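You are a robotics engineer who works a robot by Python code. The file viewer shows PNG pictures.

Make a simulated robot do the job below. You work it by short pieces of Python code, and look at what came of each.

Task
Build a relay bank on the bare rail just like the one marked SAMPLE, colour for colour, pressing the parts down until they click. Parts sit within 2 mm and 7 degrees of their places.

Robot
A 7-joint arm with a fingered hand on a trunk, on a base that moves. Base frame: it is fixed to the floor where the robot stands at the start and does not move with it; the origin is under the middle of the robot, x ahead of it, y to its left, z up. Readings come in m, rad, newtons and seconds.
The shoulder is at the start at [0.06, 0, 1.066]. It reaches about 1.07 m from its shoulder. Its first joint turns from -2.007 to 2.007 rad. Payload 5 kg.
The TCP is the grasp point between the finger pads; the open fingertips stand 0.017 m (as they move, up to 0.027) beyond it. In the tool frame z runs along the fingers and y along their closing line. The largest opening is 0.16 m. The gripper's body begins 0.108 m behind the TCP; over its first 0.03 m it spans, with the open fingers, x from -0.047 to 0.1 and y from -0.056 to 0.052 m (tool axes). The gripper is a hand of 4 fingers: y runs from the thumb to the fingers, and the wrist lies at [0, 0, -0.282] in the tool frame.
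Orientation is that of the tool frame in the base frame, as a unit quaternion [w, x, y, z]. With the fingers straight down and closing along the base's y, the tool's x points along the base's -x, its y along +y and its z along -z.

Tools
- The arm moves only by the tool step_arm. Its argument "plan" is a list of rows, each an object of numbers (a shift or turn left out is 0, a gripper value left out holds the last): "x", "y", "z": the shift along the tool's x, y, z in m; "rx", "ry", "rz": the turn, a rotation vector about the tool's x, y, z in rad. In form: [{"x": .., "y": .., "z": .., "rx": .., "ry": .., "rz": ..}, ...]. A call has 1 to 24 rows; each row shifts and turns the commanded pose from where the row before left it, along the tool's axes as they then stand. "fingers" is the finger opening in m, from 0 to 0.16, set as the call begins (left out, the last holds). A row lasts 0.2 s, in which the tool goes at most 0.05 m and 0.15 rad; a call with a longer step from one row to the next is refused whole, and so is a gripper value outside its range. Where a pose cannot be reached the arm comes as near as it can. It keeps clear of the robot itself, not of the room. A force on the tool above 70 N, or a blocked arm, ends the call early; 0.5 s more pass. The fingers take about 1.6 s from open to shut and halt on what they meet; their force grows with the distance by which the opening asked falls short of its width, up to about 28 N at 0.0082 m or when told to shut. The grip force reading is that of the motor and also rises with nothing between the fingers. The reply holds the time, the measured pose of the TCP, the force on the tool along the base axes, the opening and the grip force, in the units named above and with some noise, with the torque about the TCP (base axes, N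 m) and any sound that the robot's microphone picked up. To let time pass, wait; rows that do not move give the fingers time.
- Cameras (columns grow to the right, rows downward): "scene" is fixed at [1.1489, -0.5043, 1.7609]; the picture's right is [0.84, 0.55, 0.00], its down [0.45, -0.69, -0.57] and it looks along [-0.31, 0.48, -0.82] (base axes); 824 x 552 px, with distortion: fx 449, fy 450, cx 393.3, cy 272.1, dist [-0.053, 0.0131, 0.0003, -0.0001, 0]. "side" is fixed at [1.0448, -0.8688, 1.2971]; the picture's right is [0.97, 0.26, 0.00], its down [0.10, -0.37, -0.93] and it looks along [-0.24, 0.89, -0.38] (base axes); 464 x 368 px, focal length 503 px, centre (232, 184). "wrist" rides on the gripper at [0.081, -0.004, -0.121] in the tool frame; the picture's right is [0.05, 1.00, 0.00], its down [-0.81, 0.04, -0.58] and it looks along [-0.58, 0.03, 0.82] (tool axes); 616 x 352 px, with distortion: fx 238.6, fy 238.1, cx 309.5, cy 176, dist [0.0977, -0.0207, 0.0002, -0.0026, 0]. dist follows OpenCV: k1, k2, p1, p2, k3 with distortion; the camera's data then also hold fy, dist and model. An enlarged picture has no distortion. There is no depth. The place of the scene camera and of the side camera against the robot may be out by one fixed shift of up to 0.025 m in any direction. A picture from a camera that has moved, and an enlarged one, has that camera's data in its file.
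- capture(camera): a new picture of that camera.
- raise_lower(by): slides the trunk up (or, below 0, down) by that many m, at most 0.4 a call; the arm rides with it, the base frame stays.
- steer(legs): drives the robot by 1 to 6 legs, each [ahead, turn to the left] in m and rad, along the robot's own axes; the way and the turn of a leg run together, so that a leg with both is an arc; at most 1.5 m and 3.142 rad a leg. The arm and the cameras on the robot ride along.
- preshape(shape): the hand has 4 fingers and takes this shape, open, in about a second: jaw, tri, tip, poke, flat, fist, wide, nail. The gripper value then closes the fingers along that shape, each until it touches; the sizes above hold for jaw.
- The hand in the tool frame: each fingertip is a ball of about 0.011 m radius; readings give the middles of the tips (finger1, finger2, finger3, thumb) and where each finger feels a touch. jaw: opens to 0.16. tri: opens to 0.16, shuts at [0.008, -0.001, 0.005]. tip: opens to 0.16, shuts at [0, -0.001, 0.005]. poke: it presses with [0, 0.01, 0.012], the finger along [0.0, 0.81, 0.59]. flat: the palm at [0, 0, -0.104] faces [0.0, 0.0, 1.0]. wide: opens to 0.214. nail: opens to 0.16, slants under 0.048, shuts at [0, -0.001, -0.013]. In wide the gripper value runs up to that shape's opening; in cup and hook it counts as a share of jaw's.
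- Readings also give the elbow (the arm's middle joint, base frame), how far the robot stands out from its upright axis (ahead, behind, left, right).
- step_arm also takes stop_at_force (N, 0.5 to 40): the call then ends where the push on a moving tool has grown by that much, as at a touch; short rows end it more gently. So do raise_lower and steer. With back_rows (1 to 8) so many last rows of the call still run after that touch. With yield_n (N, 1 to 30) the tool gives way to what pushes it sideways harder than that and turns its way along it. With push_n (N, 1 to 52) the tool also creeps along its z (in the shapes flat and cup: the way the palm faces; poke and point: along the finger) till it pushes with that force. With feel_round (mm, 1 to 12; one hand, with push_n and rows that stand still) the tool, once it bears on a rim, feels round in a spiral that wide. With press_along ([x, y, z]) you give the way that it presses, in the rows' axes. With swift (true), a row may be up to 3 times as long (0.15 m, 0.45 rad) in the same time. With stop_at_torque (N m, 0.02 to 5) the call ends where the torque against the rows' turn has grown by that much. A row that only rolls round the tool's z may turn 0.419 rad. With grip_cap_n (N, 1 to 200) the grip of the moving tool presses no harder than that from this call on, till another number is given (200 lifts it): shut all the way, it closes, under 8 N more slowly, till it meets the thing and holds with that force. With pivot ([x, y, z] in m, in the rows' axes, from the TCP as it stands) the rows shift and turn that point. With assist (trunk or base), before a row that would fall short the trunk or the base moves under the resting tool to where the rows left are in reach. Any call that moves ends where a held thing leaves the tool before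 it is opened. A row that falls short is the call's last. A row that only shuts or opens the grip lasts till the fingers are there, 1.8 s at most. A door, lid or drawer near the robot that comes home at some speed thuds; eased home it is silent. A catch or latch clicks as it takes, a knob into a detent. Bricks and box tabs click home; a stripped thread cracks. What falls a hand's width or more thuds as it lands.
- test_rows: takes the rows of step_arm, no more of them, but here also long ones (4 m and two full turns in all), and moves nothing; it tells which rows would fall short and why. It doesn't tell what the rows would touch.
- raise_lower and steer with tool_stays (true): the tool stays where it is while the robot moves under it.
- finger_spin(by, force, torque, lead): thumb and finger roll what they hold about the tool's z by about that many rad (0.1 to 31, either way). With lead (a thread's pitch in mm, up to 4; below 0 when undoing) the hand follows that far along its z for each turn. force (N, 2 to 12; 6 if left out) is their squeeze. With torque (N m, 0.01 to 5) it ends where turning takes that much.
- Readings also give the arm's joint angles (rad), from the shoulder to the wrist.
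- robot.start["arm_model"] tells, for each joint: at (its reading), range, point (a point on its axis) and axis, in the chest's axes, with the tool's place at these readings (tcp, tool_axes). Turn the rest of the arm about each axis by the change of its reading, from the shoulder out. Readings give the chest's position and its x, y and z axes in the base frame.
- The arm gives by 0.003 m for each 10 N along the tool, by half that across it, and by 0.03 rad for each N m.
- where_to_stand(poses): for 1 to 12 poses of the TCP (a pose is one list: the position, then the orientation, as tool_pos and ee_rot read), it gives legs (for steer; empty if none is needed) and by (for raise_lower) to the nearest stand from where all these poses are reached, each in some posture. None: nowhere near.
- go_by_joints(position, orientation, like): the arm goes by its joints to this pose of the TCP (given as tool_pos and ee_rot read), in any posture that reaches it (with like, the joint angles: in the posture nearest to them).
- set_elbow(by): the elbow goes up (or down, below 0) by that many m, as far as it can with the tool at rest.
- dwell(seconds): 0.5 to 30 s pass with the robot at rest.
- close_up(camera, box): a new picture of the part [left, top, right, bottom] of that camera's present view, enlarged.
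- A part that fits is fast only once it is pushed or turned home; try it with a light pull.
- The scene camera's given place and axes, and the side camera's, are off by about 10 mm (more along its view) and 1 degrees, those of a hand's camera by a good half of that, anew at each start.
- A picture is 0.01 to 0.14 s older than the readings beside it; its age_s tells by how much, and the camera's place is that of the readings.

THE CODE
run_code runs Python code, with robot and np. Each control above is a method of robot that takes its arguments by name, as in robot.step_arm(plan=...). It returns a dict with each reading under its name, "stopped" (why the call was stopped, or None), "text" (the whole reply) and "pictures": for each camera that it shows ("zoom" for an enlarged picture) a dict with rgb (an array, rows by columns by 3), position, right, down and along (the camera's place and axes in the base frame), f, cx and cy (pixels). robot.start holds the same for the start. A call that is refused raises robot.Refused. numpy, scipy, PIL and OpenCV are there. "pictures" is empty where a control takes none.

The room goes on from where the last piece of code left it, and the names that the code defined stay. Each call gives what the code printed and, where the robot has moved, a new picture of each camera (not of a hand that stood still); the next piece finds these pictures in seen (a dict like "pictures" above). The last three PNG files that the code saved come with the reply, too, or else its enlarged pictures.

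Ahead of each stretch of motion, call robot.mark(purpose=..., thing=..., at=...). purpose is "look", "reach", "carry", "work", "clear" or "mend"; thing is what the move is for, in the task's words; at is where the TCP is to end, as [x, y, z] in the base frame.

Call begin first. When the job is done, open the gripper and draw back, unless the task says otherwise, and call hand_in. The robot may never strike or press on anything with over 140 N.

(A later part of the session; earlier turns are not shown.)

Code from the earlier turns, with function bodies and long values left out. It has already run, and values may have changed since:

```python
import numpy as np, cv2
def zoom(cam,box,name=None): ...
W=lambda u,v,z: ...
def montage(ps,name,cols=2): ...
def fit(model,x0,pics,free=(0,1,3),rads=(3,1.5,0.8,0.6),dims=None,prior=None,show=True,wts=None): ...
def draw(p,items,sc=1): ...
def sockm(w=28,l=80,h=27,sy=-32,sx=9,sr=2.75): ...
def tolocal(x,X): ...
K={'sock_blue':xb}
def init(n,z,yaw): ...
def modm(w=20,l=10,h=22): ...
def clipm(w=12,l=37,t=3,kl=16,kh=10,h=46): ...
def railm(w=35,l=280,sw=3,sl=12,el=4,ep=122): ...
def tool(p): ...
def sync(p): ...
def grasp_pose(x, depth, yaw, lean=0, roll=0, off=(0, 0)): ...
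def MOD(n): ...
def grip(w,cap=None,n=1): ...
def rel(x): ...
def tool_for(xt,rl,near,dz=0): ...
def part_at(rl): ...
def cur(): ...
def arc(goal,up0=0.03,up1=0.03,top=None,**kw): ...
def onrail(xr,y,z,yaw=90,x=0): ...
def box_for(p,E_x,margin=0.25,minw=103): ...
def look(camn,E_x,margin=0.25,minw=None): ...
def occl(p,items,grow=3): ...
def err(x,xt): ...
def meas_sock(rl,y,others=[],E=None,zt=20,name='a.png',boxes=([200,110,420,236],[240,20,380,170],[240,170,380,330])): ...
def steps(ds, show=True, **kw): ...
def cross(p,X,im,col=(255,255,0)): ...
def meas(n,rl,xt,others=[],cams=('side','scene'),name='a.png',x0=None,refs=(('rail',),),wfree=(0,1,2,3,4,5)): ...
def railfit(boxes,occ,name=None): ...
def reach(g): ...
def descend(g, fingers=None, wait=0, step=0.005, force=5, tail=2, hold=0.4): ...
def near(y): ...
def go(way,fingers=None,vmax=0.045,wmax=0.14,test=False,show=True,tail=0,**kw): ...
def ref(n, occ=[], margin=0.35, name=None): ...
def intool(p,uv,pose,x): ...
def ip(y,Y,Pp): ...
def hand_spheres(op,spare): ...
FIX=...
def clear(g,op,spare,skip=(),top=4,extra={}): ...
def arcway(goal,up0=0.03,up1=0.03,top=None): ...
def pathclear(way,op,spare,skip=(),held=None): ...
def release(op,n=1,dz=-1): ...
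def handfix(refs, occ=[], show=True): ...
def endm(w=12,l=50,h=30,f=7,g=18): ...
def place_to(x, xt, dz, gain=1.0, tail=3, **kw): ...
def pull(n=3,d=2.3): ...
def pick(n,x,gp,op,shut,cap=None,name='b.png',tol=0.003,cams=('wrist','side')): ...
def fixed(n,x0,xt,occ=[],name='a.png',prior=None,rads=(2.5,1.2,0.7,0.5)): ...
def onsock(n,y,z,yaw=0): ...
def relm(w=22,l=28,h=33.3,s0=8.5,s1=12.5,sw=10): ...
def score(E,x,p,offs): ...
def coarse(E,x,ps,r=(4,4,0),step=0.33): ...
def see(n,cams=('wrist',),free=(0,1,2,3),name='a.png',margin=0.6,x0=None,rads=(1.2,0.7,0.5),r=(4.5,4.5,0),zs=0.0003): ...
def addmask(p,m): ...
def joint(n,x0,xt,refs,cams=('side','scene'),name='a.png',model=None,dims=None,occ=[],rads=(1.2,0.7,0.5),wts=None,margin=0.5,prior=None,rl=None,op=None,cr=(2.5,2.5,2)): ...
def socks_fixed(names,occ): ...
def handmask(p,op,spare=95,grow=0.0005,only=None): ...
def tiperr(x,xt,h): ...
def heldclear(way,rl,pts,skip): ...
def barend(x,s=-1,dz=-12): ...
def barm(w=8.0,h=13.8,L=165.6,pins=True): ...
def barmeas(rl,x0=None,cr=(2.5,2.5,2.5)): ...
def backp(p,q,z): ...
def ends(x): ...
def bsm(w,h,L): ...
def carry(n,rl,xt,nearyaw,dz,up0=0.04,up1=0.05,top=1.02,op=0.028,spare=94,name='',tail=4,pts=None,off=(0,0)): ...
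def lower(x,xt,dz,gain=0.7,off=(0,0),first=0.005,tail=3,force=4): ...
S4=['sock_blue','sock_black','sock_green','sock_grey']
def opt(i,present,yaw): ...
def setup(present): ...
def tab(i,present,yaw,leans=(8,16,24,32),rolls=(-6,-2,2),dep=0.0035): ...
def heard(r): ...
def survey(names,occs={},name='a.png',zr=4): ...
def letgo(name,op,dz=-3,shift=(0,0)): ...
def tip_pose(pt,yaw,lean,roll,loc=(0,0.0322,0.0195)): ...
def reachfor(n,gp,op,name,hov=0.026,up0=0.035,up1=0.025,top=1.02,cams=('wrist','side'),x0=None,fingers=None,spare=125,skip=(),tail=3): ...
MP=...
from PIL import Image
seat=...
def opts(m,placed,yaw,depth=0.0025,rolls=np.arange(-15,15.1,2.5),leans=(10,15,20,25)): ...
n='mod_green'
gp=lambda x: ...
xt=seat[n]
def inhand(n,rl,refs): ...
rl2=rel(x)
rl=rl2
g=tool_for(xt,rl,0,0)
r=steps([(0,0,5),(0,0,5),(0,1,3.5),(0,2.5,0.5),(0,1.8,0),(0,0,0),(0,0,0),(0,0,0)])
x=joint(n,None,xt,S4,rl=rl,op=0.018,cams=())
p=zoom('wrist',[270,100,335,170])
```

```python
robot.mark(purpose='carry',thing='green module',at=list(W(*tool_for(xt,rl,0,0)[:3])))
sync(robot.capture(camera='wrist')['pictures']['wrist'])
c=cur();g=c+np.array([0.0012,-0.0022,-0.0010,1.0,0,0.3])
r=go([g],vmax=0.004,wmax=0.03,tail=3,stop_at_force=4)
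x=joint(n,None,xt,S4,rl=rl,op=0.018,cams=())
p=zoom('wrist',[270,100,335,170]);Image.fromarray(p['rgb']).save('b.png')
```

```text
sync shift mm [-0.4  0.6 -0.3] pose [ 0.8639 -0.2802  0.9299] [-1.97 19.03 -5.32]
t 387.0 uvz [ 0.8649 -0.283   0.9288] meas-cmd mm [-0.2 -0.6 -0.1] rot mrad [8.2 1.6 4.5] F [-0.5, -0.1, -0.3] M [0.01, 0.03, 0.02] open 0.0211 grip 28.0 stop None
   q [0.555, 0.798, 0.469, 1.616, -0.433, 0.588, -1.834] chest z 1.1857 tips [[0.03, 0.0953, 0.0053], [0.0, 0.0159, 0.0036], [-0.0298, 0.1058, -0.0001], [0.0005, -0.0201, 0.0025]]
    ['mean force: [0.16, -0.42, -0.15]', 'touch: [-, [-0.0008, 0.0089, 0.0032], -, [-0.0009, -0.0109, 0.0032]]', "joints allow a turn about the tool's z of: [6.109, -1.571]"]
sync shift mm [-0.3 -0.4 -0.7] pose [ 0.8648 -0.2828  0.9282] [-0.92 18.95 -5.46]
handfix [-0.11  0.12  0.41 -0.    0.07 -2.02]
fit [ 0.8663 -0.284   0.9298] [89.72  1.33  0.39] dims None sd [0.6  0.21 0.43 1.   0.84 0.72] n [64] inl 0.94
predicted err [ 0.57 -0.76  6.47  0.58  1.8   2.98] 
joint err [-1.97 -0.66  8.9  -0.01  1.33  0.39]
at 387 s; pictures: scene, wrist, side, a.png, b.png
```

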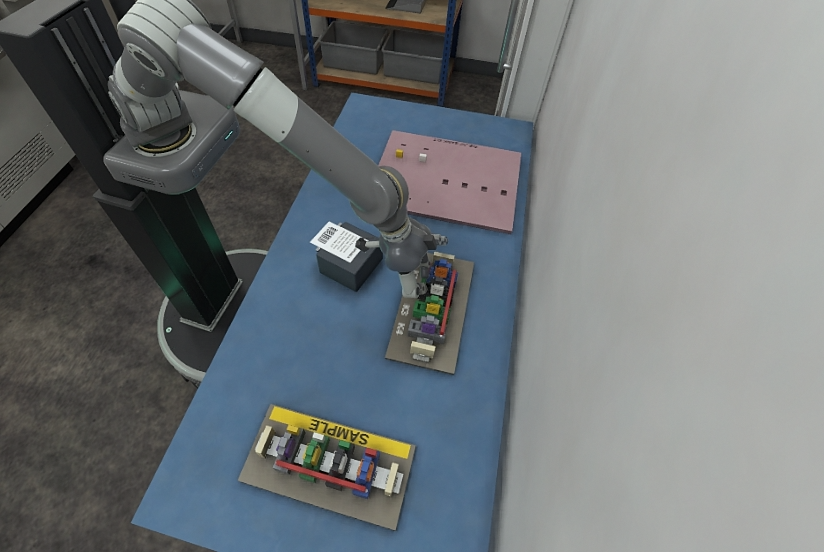

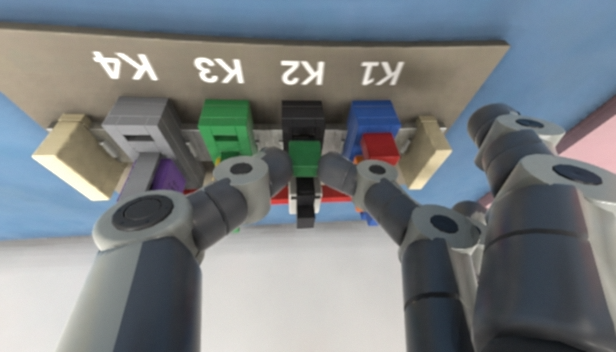

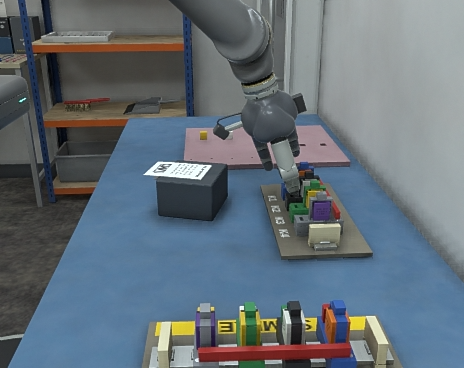

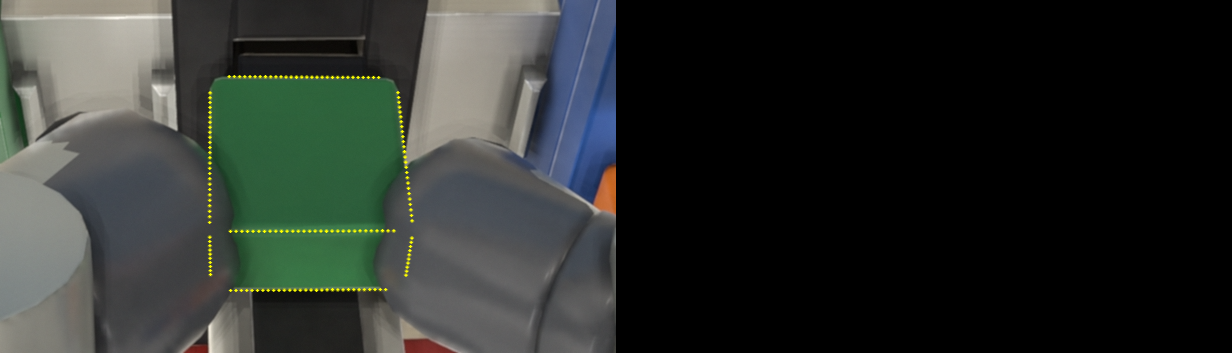

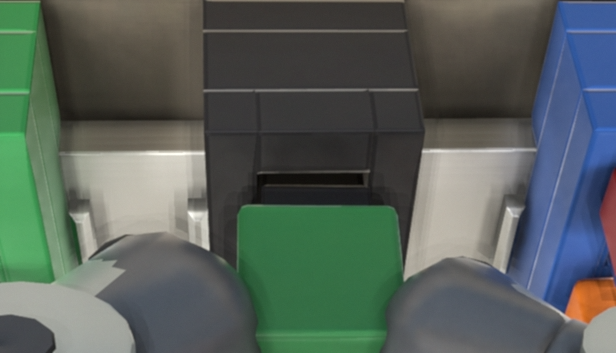

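```python
sync(robot.capture(camera='wrist')['pictures']['wrist'])
robot.mark(purpose='work',thing='green module',at=list(W(*tool_for(xt,rl,0,0)[:3])))
r=steps([(0,-0.3,-0.8),(0,0,-1.3),(0,0,-2)]+[(0,0,-2.1)]*6,stop_at_force=14);print(heard(r))
sync(robot.capture(camera='wrist')['pictures']['wrist']);print(err(part_at(rl),xt))
p=zoom('wrist',[270,100,335,170]);q=zoom('wrist',[320,110,420,200]);montage([p['rgb'],q['rgb']],'b.png')
```

```text
sync shift mm [-1.   0.1 -0.6] pose [ 0.8648 -0.2828  0.9282] [-0.92 18.95 -5.46]
t 389.5 uvz [ 0.866  -0.2843  0.9203] meas-cmd mm [ 1.2 -1.2  8.8] rot mrad [-3.8 -4.6 -0.3] F [0.0, 1.0, 3.8] M [0.01, 0.01, 0.0] open 0.0207 grip 28.0 stop stopped in row 9: the force on the tool changed by as much as was asked; the commanded pose now lies on the row's line, as far along as the tool got
   q [0.546, 0.812, 0.461, 1.616, -0.436, 0.567, -1.822] chest z 1.1855 tips [[0.03, 0.0953, 0.0053], [0.0, 0.0159, 0.0036], [-0.0298, 0.1058, -0.0001], [0.0005, -0.0201, 0.0025]]
    ['touch: [-, [-0.0005, 0.0105, 0.0038], -, [0.0008, -0.0098, 0.0028]]', "joints allow a turn about the tool's z of: [6.109, -1.571]", 'heard: snap', "stopped in row 9: the force on the tool changed by as much as was asked; the commanded pose now lies on the row's line, as far along as the tool got"]
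['heard: snap']
sync shift mm [-0.7  0.9  0.1] pose [ 0.8653 -0.2834  0.9204] [-0.83 19.22 -5.18]
[ 0.14 -1.24 -1.78  0.61  1.6   0.69]
at 390 s; pictures: scene, wrist, side, b.png
```

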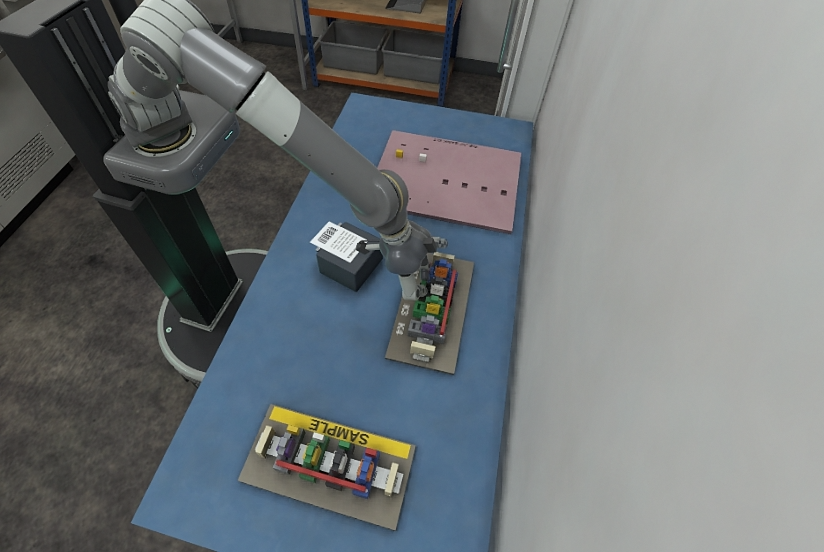

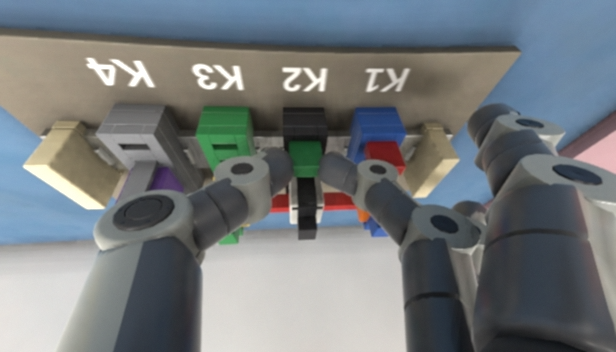

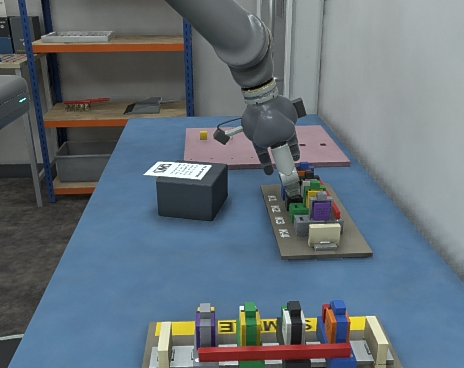

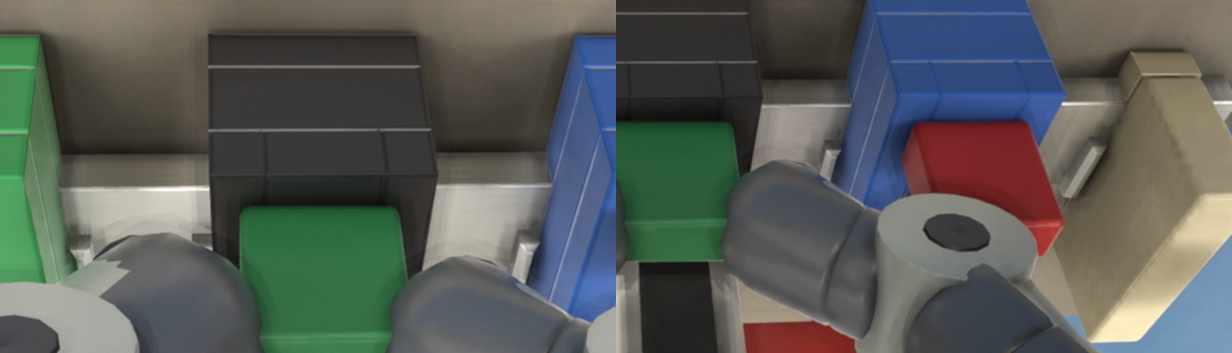

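```python
r=steps([(0,0,1.5),(0,0,1.3),(0,0,0),(0,0,0),(0,0,0)]);print(heard(r))
K[n]=xt.copy()
p=zoom('wrist',[270,100,335,170]);Image.fromarray(p['rgb']).save('b.png')
m='mod_white'
for lean in (-15,-20):
  for roll in (0,2):
    g=np.array(grasp_pose(K[m],0.003,K[m][3]-270,lean,roll));print(lean,roll,clear(g,0.033,94,skip=(m,)),reach(g));g=np.array(grasp_pose(seat[m],0.003,-180,lean,roll));print('    ',clear(g,0.02,94,skip=(m,)),reach(g))
```

```text
t 390.6 uvz [ 0.8659 -0.2846  0.9208] meas-cmd mm [ 0.6 -1.2 -2.4] rot mrad [-5.9  8.6 -2.2] F [0.3, 1.8, -1.2] M [0.02, 0.04, 0.03] open 0.0198 grip 27.3 stop None
   q [0.543, 0.812, 0.459, 1.609, -0.44, 0.585, -1.827] chest z 1.1856 tips [[0.03, 0.0953, 0.0053], [0.0, 0.0159, 0.0036], [-0.0298, 0.1058, -0.0001], [0.0005, -0.0201, 0.0025]]
    ['mean force: [-0.05, 1.88, -0.9]', 'touch: [-, [0.0, 0.0106, 0.0037], -, [-0.0003, -0.0103, 0.0032]]', "joints allow a turn about the tool's z of: [6.109, -1.571]"]
[]
-15 0 [(1.7, 'foam', 'f3'), (5.5, 'mod_yellow', 'f2'), (12.5, 'table', 'f3'), (227.4, 'wall', 't')] 0.6855
     [(-0.9, 'mod_green', 't'), (4.5, 'clip_black', 't'), (4.8, 'clip_grey', 'f2'), (7.0, 'end2', 'f1')] 0.624
-15 2 [(-1.5, 'foam', 'f3'), (4.0, 'mod_yellow', 'f2'), (9.3, 'table', 'f3'), (229.5, 'wall', 't')] 0.6772
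     [(0.1, 'mod_green', 't'), (3.8, 'end2', 'f1'), (4.3, 'clip_grey', 'f2'), (5.2, 'clip_black', 't')] 0.6273
-20 0 [(-0.8, 'foam', 'f3'), (5.2, 'mod_yellow', 'f2'), (10.0, 'table', 'f3'), (227.3, 'wall', 't')] 0.6993
     [(-1.1, 'mod_green', 't'), (6.1, 'clip_grey', 'f2'), (6.2, 'clip_black', 't'), (7.5, 'sock_green', 'f2n')] 0.6014
-20 2 [(-3.9, 'foam', 'f3'), (3.7, 'mod_yellow', 'f2'), (6.9, 'table', 'f3'), (229.4, 'wall', 't')] 0.6912
     [(-0.1, 'mod_green', 't'), (5.5, 'clip_grey', 'f2'), (6.3, 'end2', 'f1'), (6.8, 'sock_green', 'f2n')] 0.6049
at 391 s; pictures: scene, wrist, side, b.png
```

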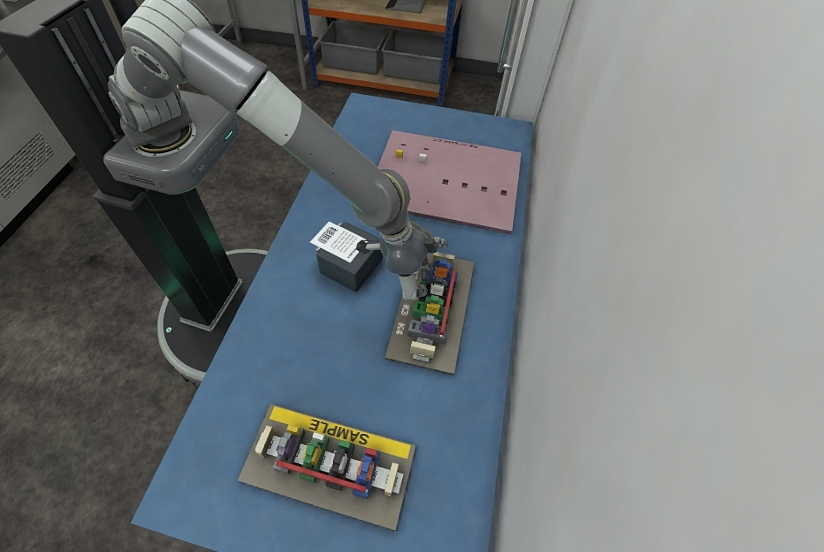

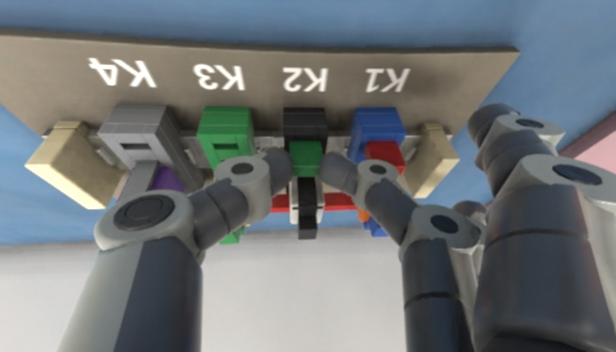

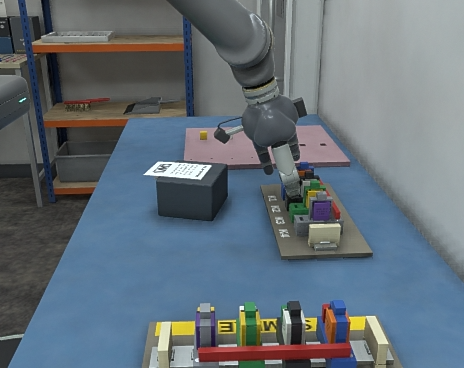

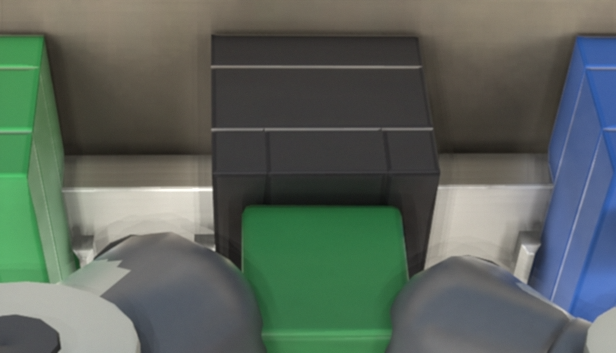

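```python
for m in ('mod_white','mod_yellow'):
  for yaw in (-90,-270):
    for lean,roll in ((-15,0),(-13,0),(-15,-1)):
        g=np.array(grasp_pose(K[m],0.003,K[m][3]+yaw,lean,roll));print(m,yaw,lean,roll,clear(g,0.033,94,skip=(m,),top=3),reach(g))
g=np.array(grasp_pose(K['mod_white'],0.003,-90.6,-15,0));g[2]+=0.02
way=arcway(g,0.045,0.035,top=1.02);print(go(way,test=True)[:400]);print(pathclear(way,0.033,94,skip=('mod_green',)))
print(FIX)
```

```text
mod_white -90 -15 0 [(1.7, 'foam', 'f3'), (10.0, 'mod_yellow', 't'), (12.5, 'table', 'f3')] 0.6173
mod_white -90 -13 0 [(2.8, 'foam', 'f3'), (10.1, 'mod_yellow', 't'), (13.6, 'table', 'f3')] 0.621
mod_white -90 -15 -1 [(3.2, 'foam', 'tn'), (9.3, 'mod_yellow', 't'), (14.0, 'table', 'tn')] 0.6126
mod_white -270 -15 0 [(1.7, 'foam', 'f3'), (5.5, 'mod_yellow', 'f2'), (12.5, 'table', 'f3')] 0.6855
mod_white -270 -13 0 [(2.8, 'foam', 'f3'), (5.6, 'mod_yellow', 'f2'), (13.6, 'table', 'f3')] 0.6801
mod_white -270 -15 -1 [(3.2, 'foam', 'tn'), (6.3, 'mod_yellow', 'f2'), (14.0, 'table', 'tn')] 0.6897
mod_yellow -90 -15 0 [(2.1, 'foam', 'f3'), (6.0, 'mod_white', 'f2'), (12.9, 'table', 'f3')] 0.5535
mod_yellow -90 -13 0 [(3.1, 'foam', 'f3'), (6.1, 'mod_white', 'f2'), (13.9, 'table', 'f3')] 0.5576
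mod_yellow -90 -15 -1 [(3.6, 'foam', 'tn'), (6.8, 'mod_white', 'f2'), (14.4, 'table', 'tn')] 0.549
mod_yellow -270 -15 0 [(4.1, 'foam', 'tn'), (10.5, 'mod_white', 't'), (12.9, 'table', 'f3')] 0.6284
mod_yellow -270 -13 0 [(4.2, 'foam', 'tn'), (10.6, 'mod_white', 't'), (13.9, 'table', 'f3')] 0.6225
mod_yellow -270 -15 -1 [(3.6, 'foam', 'tn'), (9.8, 'mod_white', 't'), (14.4, 'table', 'tn')] 0.6323
every row is in reach
fingertips at the last pose, as now bent (base frame): [[0.761, 0.468, 0.918], [0.696, 0.416, 0.912], [0.79, 0.416, 0.907], [0.662, 0.404, 0.914]]
[(2.1, 'mod_red', 'f2'), (5.5, 'clip_green', 't'), (7.7, 'clip_blue', 'f2'), (11.8, 'rel_yellow', 'tn'), (13.3, 'mod_white', 't')]
{'box': (array([  0.6824,  -0.2376,   0.934 , -17.8913,   0.    ,   0.    ]), [(np.float64(56.324687778253455), np.float64(62.1249148465222), -80, 4)]), 'foam': (array([0.856 , 0.123 , 0.8738, 0.    , 0.    , 0.    ]), [(200, 160, -12, 0)]), 'wall': (array([1.185, 0.   , 2.   , 0.   , 0.   , 0.   ]), [(100, 2000, -2000, 0)]), 'table': (array([0.77 , 0.   , 0.863, 0.   , 0.   , 0.   ]), [(320, 900, -50, 0)])}
at 391 s; pictures: scene, wrist, side
```

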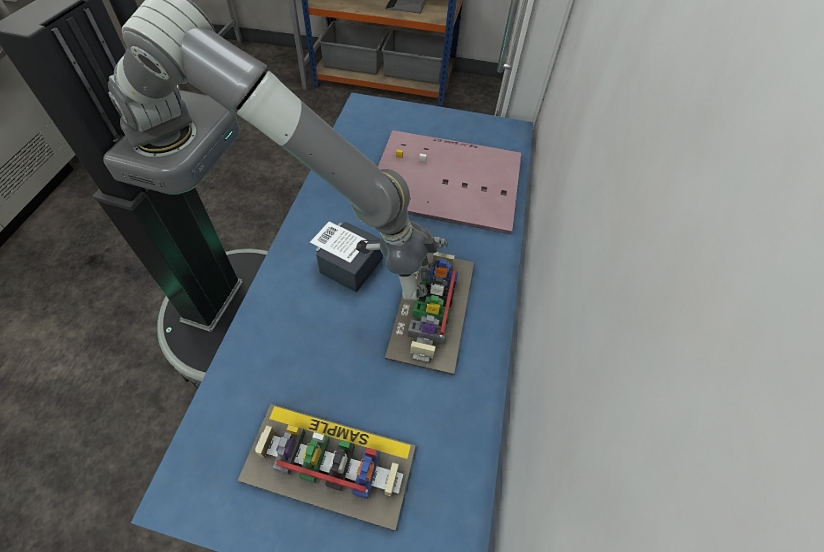

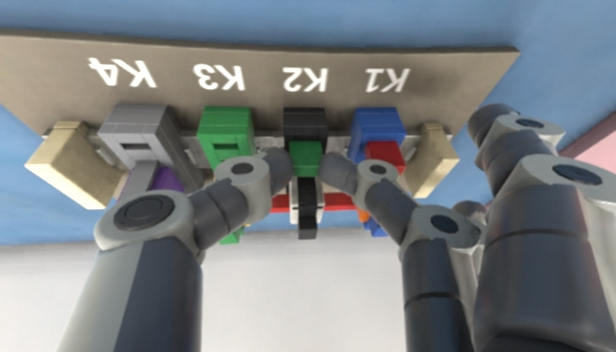

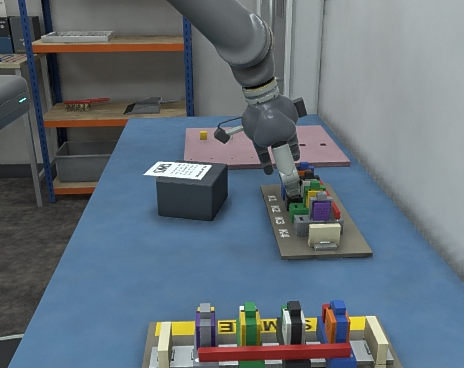

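```python
letgo('green module',0.028,dz=-1.2,shift=(0,-0.5))
n='mod_white'
gp=lambda x:np.array(grasp_pose(x,0.003,x[3]-90,-14,-0.5))
x=reachfor(n,gp,0.028,'white module',hov=0.02,up0=0.045,up1=0.035,top=1.02,spare=94,skip=('mod_green','mod_red'))
```

```text
relaxed [] [0.2, 2.5, -0.4]
release [] [0.6, 0.2, -0.1] 0.0275
sync shift mm [-0.2  0.9 -1.2] pose [ 0.8651 -0.283   0.9208] [-0.73 18.63 -5.03]
[(6.1, 'clip_green', 't'), (8.0, 'clip_blue', 'f2'), (10.0, 'rel_yellow', 't'), (11.4, 'mod_white', 't'), (12.4, 'clip_black', 't')] [0.5992, 0.616, 0.618, 0.6167]
every row is in reach
fingertips at the last pose, as now be
t 396.2 uvz [0.7786 0.1656 0.9164] meas-cmd mm [ 1.3 -1.9 -1.3] rot mrad [ 3.6 -5.9 -0.3] F [-1.6, -1.2, 0.7] M [0.01, -0.01, 0.01] open 0.0283 grip 0.0 stop None
   q [-0.328, 0.796, 0.194, 1.543, -0.089, 0.824, 0.082] chest z 1.1857 tips [[0.0295, 0.1251, -0.0151], [0.0001, 0.0238, 0.006], [-0.0294, 0.1254, -0.0142], [-0.0002, -0.0258, 0.0049]]
    ['mean force: [0.27, 0.05, 0.11]', "joints allow a turn about the tool's z of: [4.014, -3.665]"]
sync shift mm [-0.1 -2.3 -1.3] pose [0.7772 0.1652 0.9164] [-90.41 -14.08  -0.98]
fit [0.777  0.168  0.8967] [-0.21  0.    0.  ] dims None sd [0.03 0.1  0.33 0.26] n [61] inl 0.97
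mod_white moved [ 0.84 -0.68  0.86  0.4   0.    0.  ]
to grasp [ 0.0009  0.0016 -0.0179  0.2032  0.0792  0.4773]
at 396 s; pictures: scene, wrist, side, a.png
```

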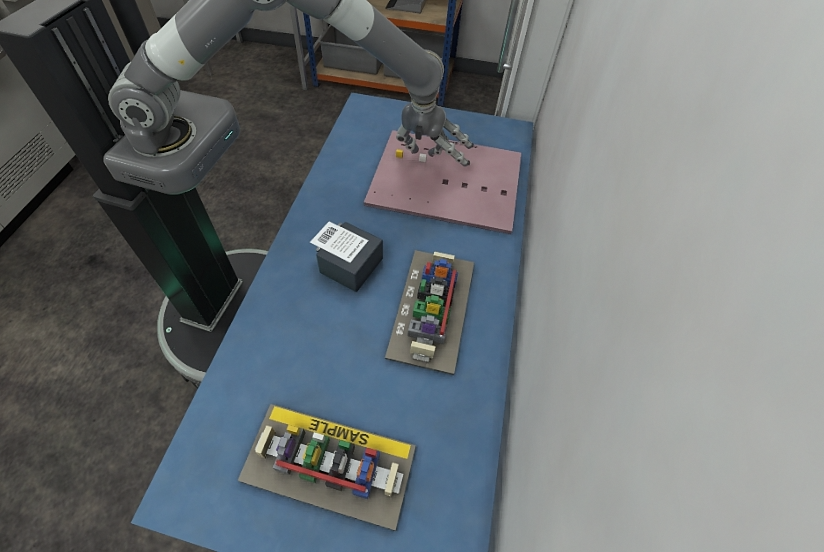

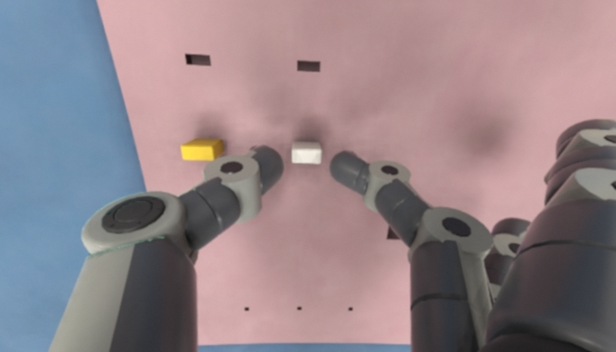

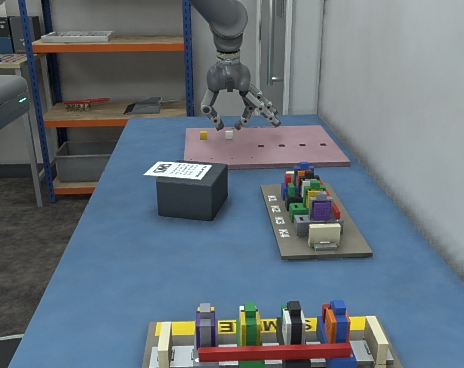

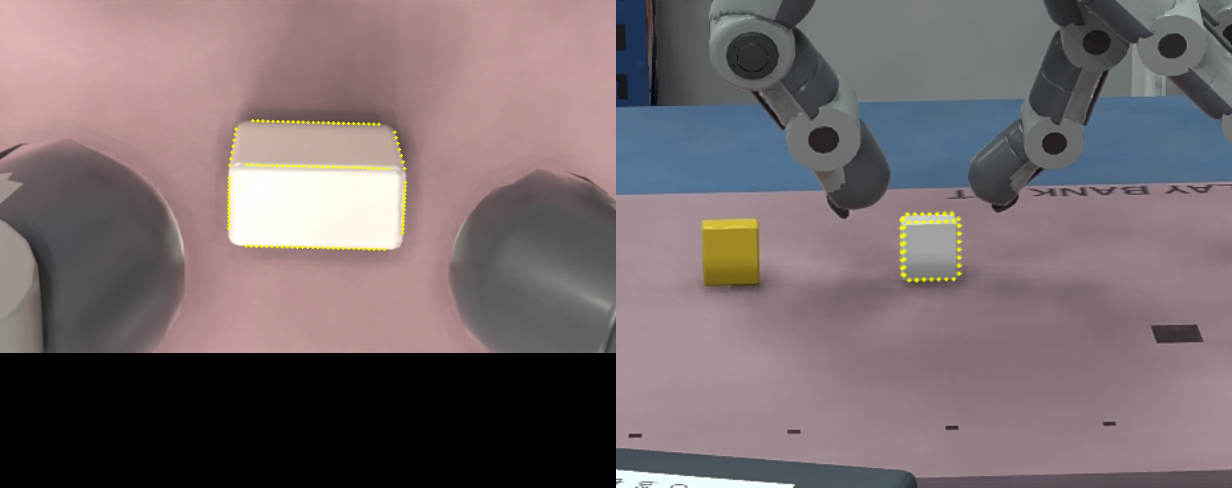

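```python
res=survey(['mod_red','mod_green'],occs={'mod_red':['mod_green']},name='c.png')
x[2]=0.8962
x,rl=pick(n,x,gp,0.028,0.010)
print(cur())
```

```text
mod_red [ 0.29 -0.84  0.15  0.09  0.44  0.71]
mod_green [-1.3  -0.48 -0.01 -0.1  -0.78 -2.39]
t 397.6 uvz [0.7788 0.1652 0.8996] meas-cmd mm [ 0.7 -1.6  1.5] rot mrad [-1.7  0.4 -6.4] F [-0.1, -0.2, -0.1] M [-0.01, 0.01, 0.0] open 0.0283 grip 0.0 stop None
   q [-0.332, 0.827, 0.192, 1.529, -0.087, 0.812, 0.086] chest z 1.1857 tips [[0.0295, 0.1251, -0.0151], [0.0001, 0.0238, 0.006], [-0.0294, 0.1254, -0.0142], [-0.0002, -0.0258, 0.0049]]
    ['mean force: [0.36, 0.55, 0.05]', "joints allow a turn about the tool's z of: [3.84, -3.665]"]
sync shift mm [0.2 0.7 2.2] pose [0.7783 0.1675 0.9003] [-90.57 -13.88  -0.5 ]
fit [0.7777 0.1688 0.8962] [-0.39  0.    0.  ] dims None sd [0.03 0.1  0.29 0.27] n [67] inl 0.94
mod_white moved [ 0.74  0.77  0.35 -0.18  0.    0.  ]
to go [ 0.0006  0.0001 -0.0023  0.1821 -0.1153 -0.0048]
t 399.5 uvz [0.7788 0.1671 0.8975] meas-cmd mm [-0.1 -0.5 -0.5] rot mrad [ 0.2  0.9 -0. ] F [0.0, 0.5, 0.4] M [0.02, 0.02, 0.0] open 0.0182 grip 27.7 stop None
   q [-0.333, 0.833, 0.192, 1.527, -0.086, 0.806, 0.086] chest z 1.1857 tips [[0.0302, 0.1149, -0.0063], [0.0, 0.0175, 0.0054], [-0.0292, 0.114, -0.0082], [0.0001, -0.019, 0.0031]]
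    ['mean force: [-0.27, -0.16, 0.41]', 'touch: [-, [0.0003, 0.0095, 0.0048], -, [-0.0007, -0.0094, 0.0029]]', "joints allow a turn about the tool's z of: [3.84, -3.665]"]
sync shift mm [-0.1  0.  -1.1] pose [0.7788 0.1676 0.8969] [-90.63 -13.89  -0.57]
fit [0.7765 0.1682 0.8963] [ 2.17  0.01 -4.41] dims None sd [0.1  0.18 0.43 0.4  0.24 0.52] n [55] inl 0.88
mod_white moved [-1.23 -0.54  0.16  2.56  0.01 -4.41]
(array([ 0.0004, -0.0023,  0.0007]), array([[ 0.0658,  0.969 ,  0.2383],
       [ 0.9964, -0.0512, -0.0672],
       [-0.0529,  0.2419, -0.9689]]))
[  0.7788   0.1676   0.8969 -90.6267 -13.8891  -0.5704]
at 399 s; pictures: scene, wrist, side, c.png, b.png
```

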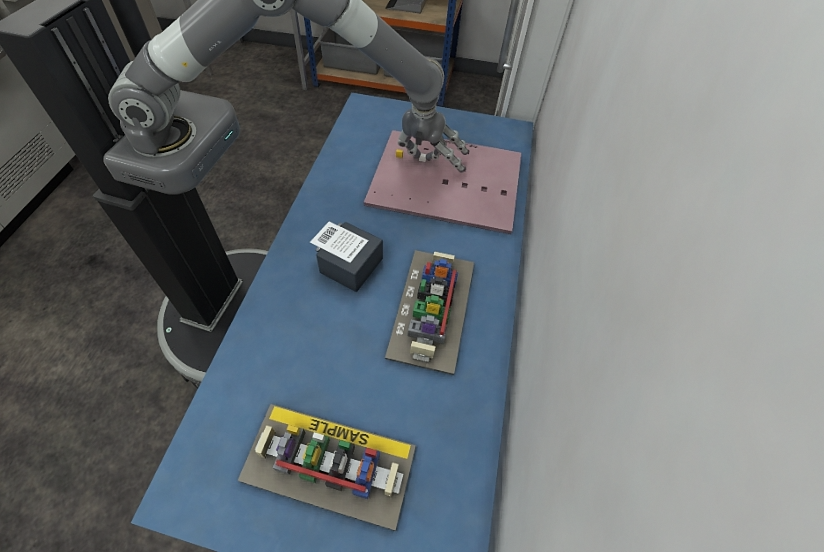

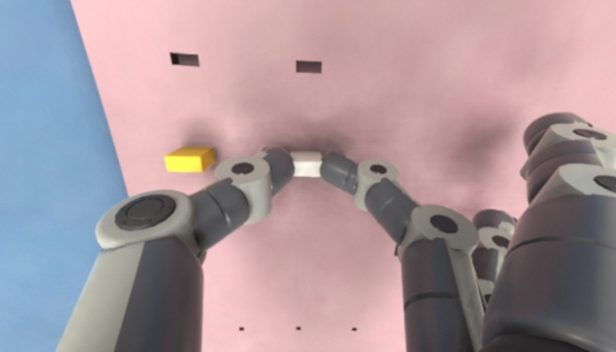

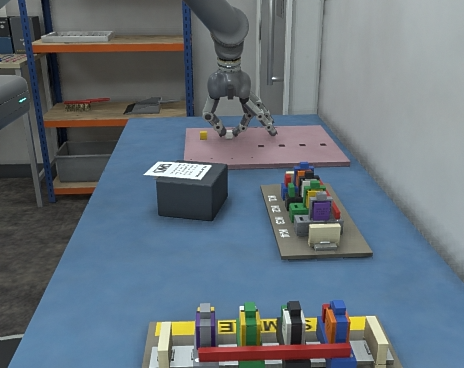

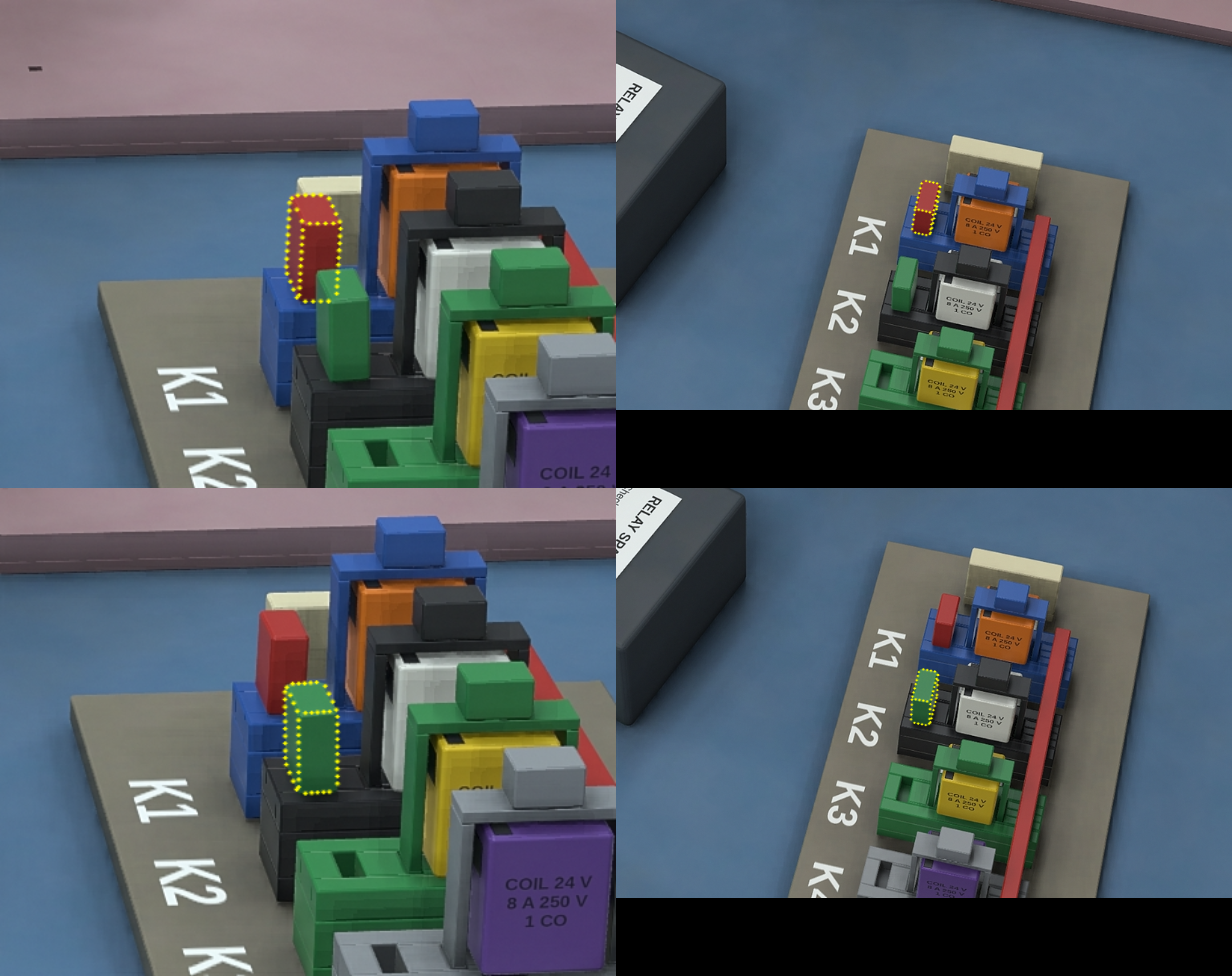

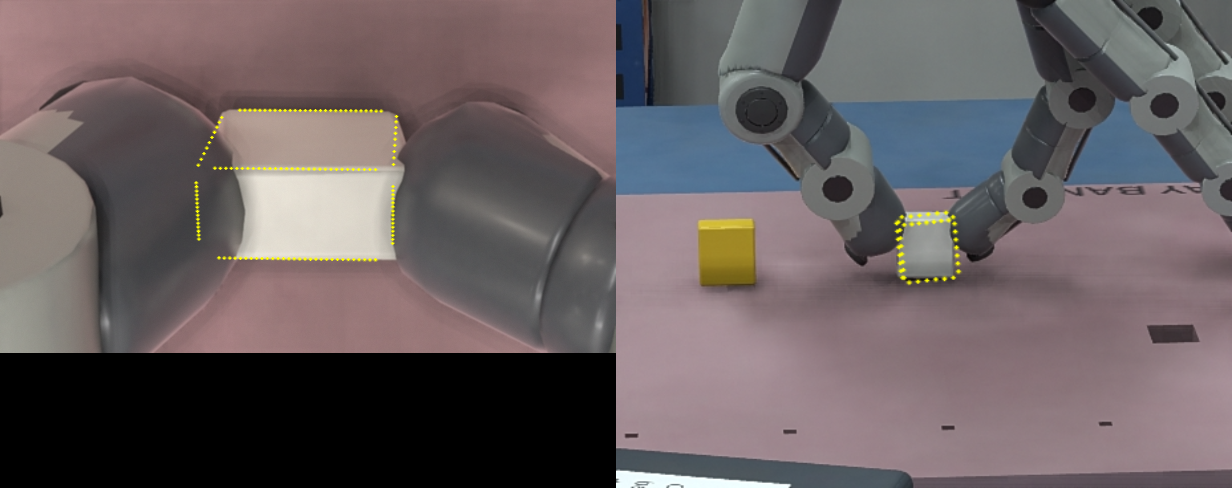

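```python
xt=seat[n].copy();xt[3]-=180
x0=np.array([0.7779,0.1686,0.897,-0.4,0,0]);rl=rel(x0)
robot.mark(purpose='carry',thing='white module',at=list(W(*grasp_pose(xt,0.003,-180,-14,-0.5)[:3])))
r=steps([(0,0,4),(0,0,7),(0,0,10),(0,0,9),(0,0,0),(0,0,0)])
def inhand(n,rl,cams=('side','scene'),name='a.png',op=0.016):
    E=MOD(n);f0=robot.capture(camera='wrist')['pictures']['wrist'];sync(f0);x0=part_at(rl)
    ps=[zoom('wrist',box_for(f0,[(E,x0)],0.5))]+[look(c,[(E,x0)],0.5) for c in cams]
    ps=[addmask(q,handmask(q,op,grow=-0.002)) for q in ps]
    x1=coarse(E,x0,ps,(2,2,2),0.5)
    x=fit(E,x1,ps,free=(0,1,2,3,4,5),rads=(1.2,0.7,0.5),wts=[0.7]+[1]*len(cams),prior={3:(x0[3],1.5),4:(x0[4],3),5:(x0[5],3)})
    print('vs predicted',err(x,x0));montage([draw(q,[(E,x)]) for q in ps],name);return x
x=inhand(n,rl);rl2=rel(x);print(rl2,np.round(tool_for(xt,rl2,-180,0),4))
```

```text
t 400.8 uvz [0.7788 0.1664 0.9259] meas-cmd mm [ 0.  -1.2 -1. ] rot mrad [-0.2  2.1  1.2] F [0.6, -0.6, -0.5] M [0.0, 0.0, 0.03] open 0.0182 grip 28.0 stop None
   q [-0.333, 0.785, 0.192, 1.527, -0.099, 0.862, 0.079] chest z 1.1856 tips [[0.0294, 0.0938, 0.0035], [0.0, 0.0175, 0.0054], [-0.0298, 0.0962, 0.0035], [0.0001, -0.019, 0.0031]]
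    ['mean force: [-0.27, -0.07, -0.11]', 'touch: [-, [-0.0003, 0.0094, 0.0052], -, [0.0005, -0.0098, 0.0024]]', "joints allow a turn about the tool's z of: [4.014, -3.665]"]
sync shift mm [-0.9 -0.5 -0.7] pose [0.7779 0.1671 0.9262] [-90.6  -13.9   -0.47]
fit [0.7755 0.1677 0.9258] [ 1.07  3.4  -3.19] dims None sd [0.16 0.1  0.21 0.68 0.28 0.78] n [49, 14, 15] inl 0.93
vs predicted [-1.54 -0.42 -0.44  1.43  3.38 -3.29]
(array([ 0.0004, -0.0024,  0.0005]), array([[ 0.0404,  0.9826,  0.1815],
       [ 0.9984, -0.0324, -0.0469],
       [-0.0403,  0.1831, -0.9823]])) [   0.8677   -0.3355    0.9209 -182.6237  -10.4562    2.7365]
at 401 s; pictures: scene, wrist, side, a.png
```

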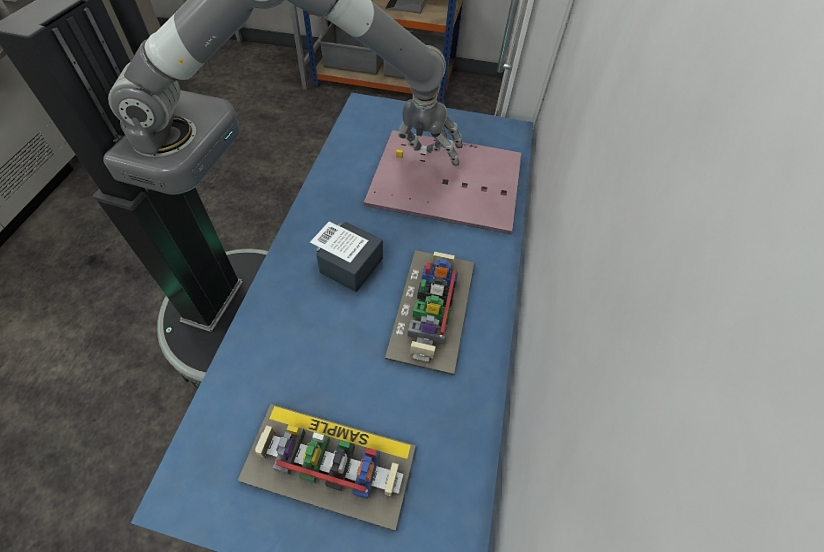

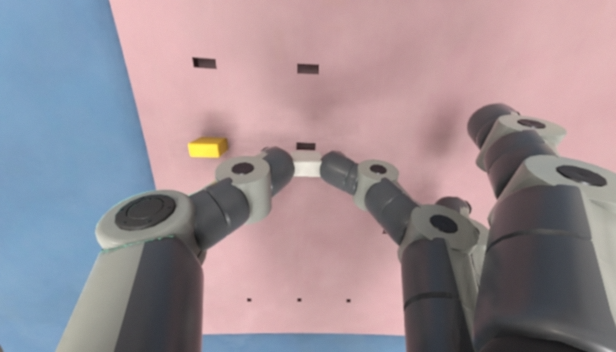

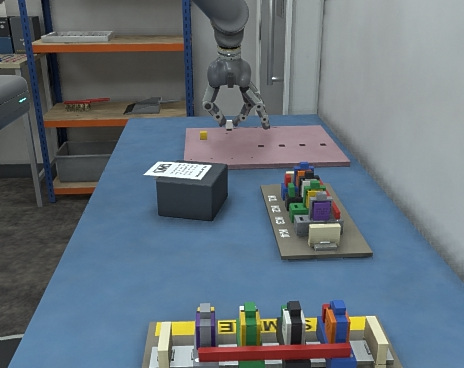

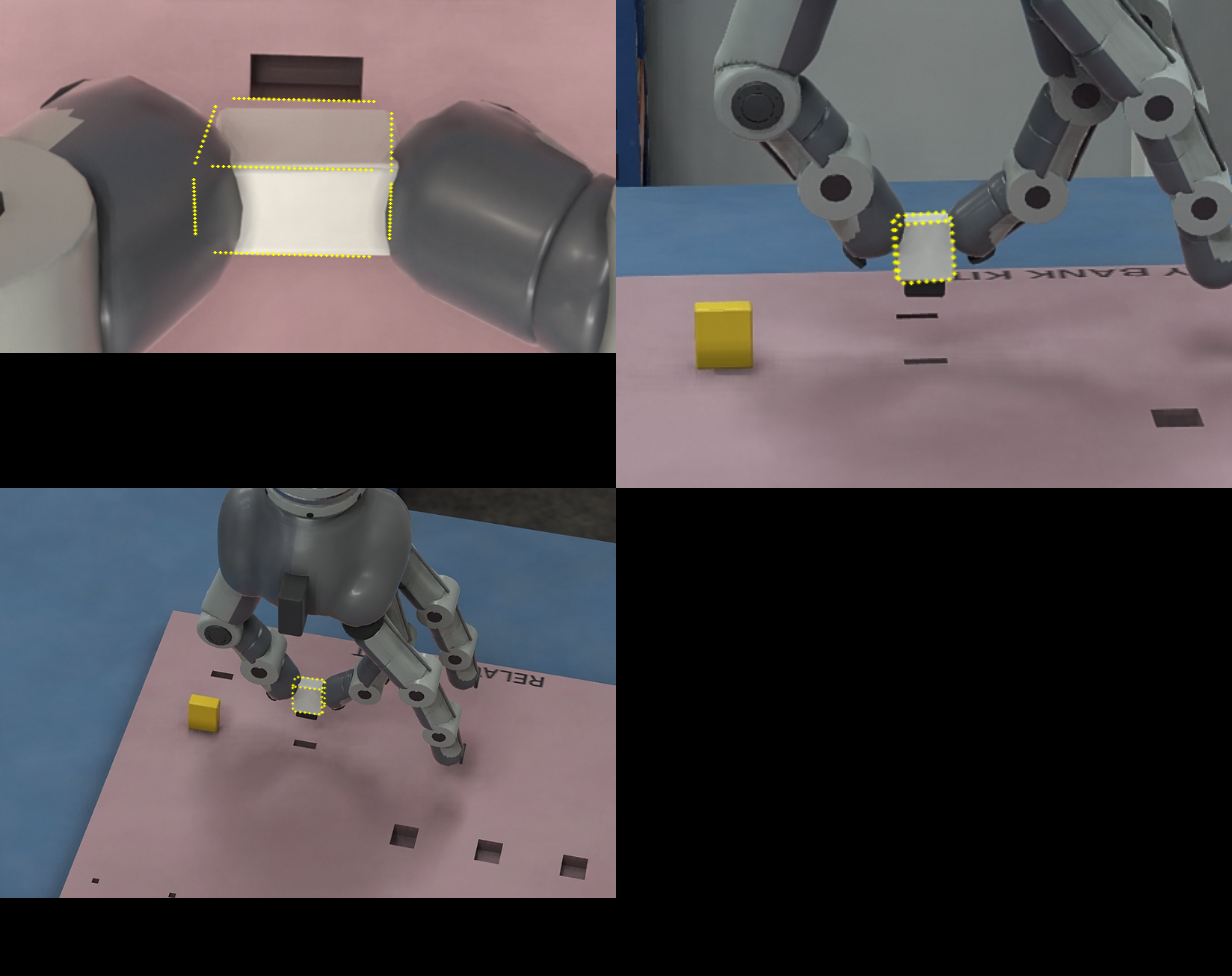

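```python
E=MOD(n);f0=robot.capture(camera='wrist')['pictures']['wrist'];sync(f0);x0=part_at(rl);print(x0)
ps=[zoom('wrist',box_for(f0,[(E,x0)],0.5))]+[look(c,[(E,x0)],0.5) for c in ('side','scene')]
pm=[addmask(q,handmask(q,0.016,grow=-0.002)) for q in ps]
x=fit(E,x0,pm,free=(0,1,2,3,4,5),rads=(0.6,0.5,0.4),wts=[0.7,1,1],prior={0:(x0[0],0.0004),3:(x0[3],1),4:(x0[4],2),5:(x0[5],1)})
print(err(x,x0))
montage([draw(ps[0],[(E,x0)]),draw(ps[0],[(E,x)]),draw(ps[1],[(E,x)]),ps[0]['rgb']],'a.png')
```

```text
sync shift mm [0. 0. 0.] pose [0.7779 0.1671 0.9262] [-90.6  -13.9   -0.47]
[ 0.777   0.1681  0.9263 -0.3521  0.0168  0.0993]
fit [0.7769 0.168  0.9262] [ 0.59 -0.35  0.32] dims None sd [0.14 0.06 0.13 0.35 0.17 0.49] n [51, 18, 13] inl 0.94
[-0.12 -0.11 -0.08  0.94 -0.37  0.22]
at 401 s; pictures: a.png
```

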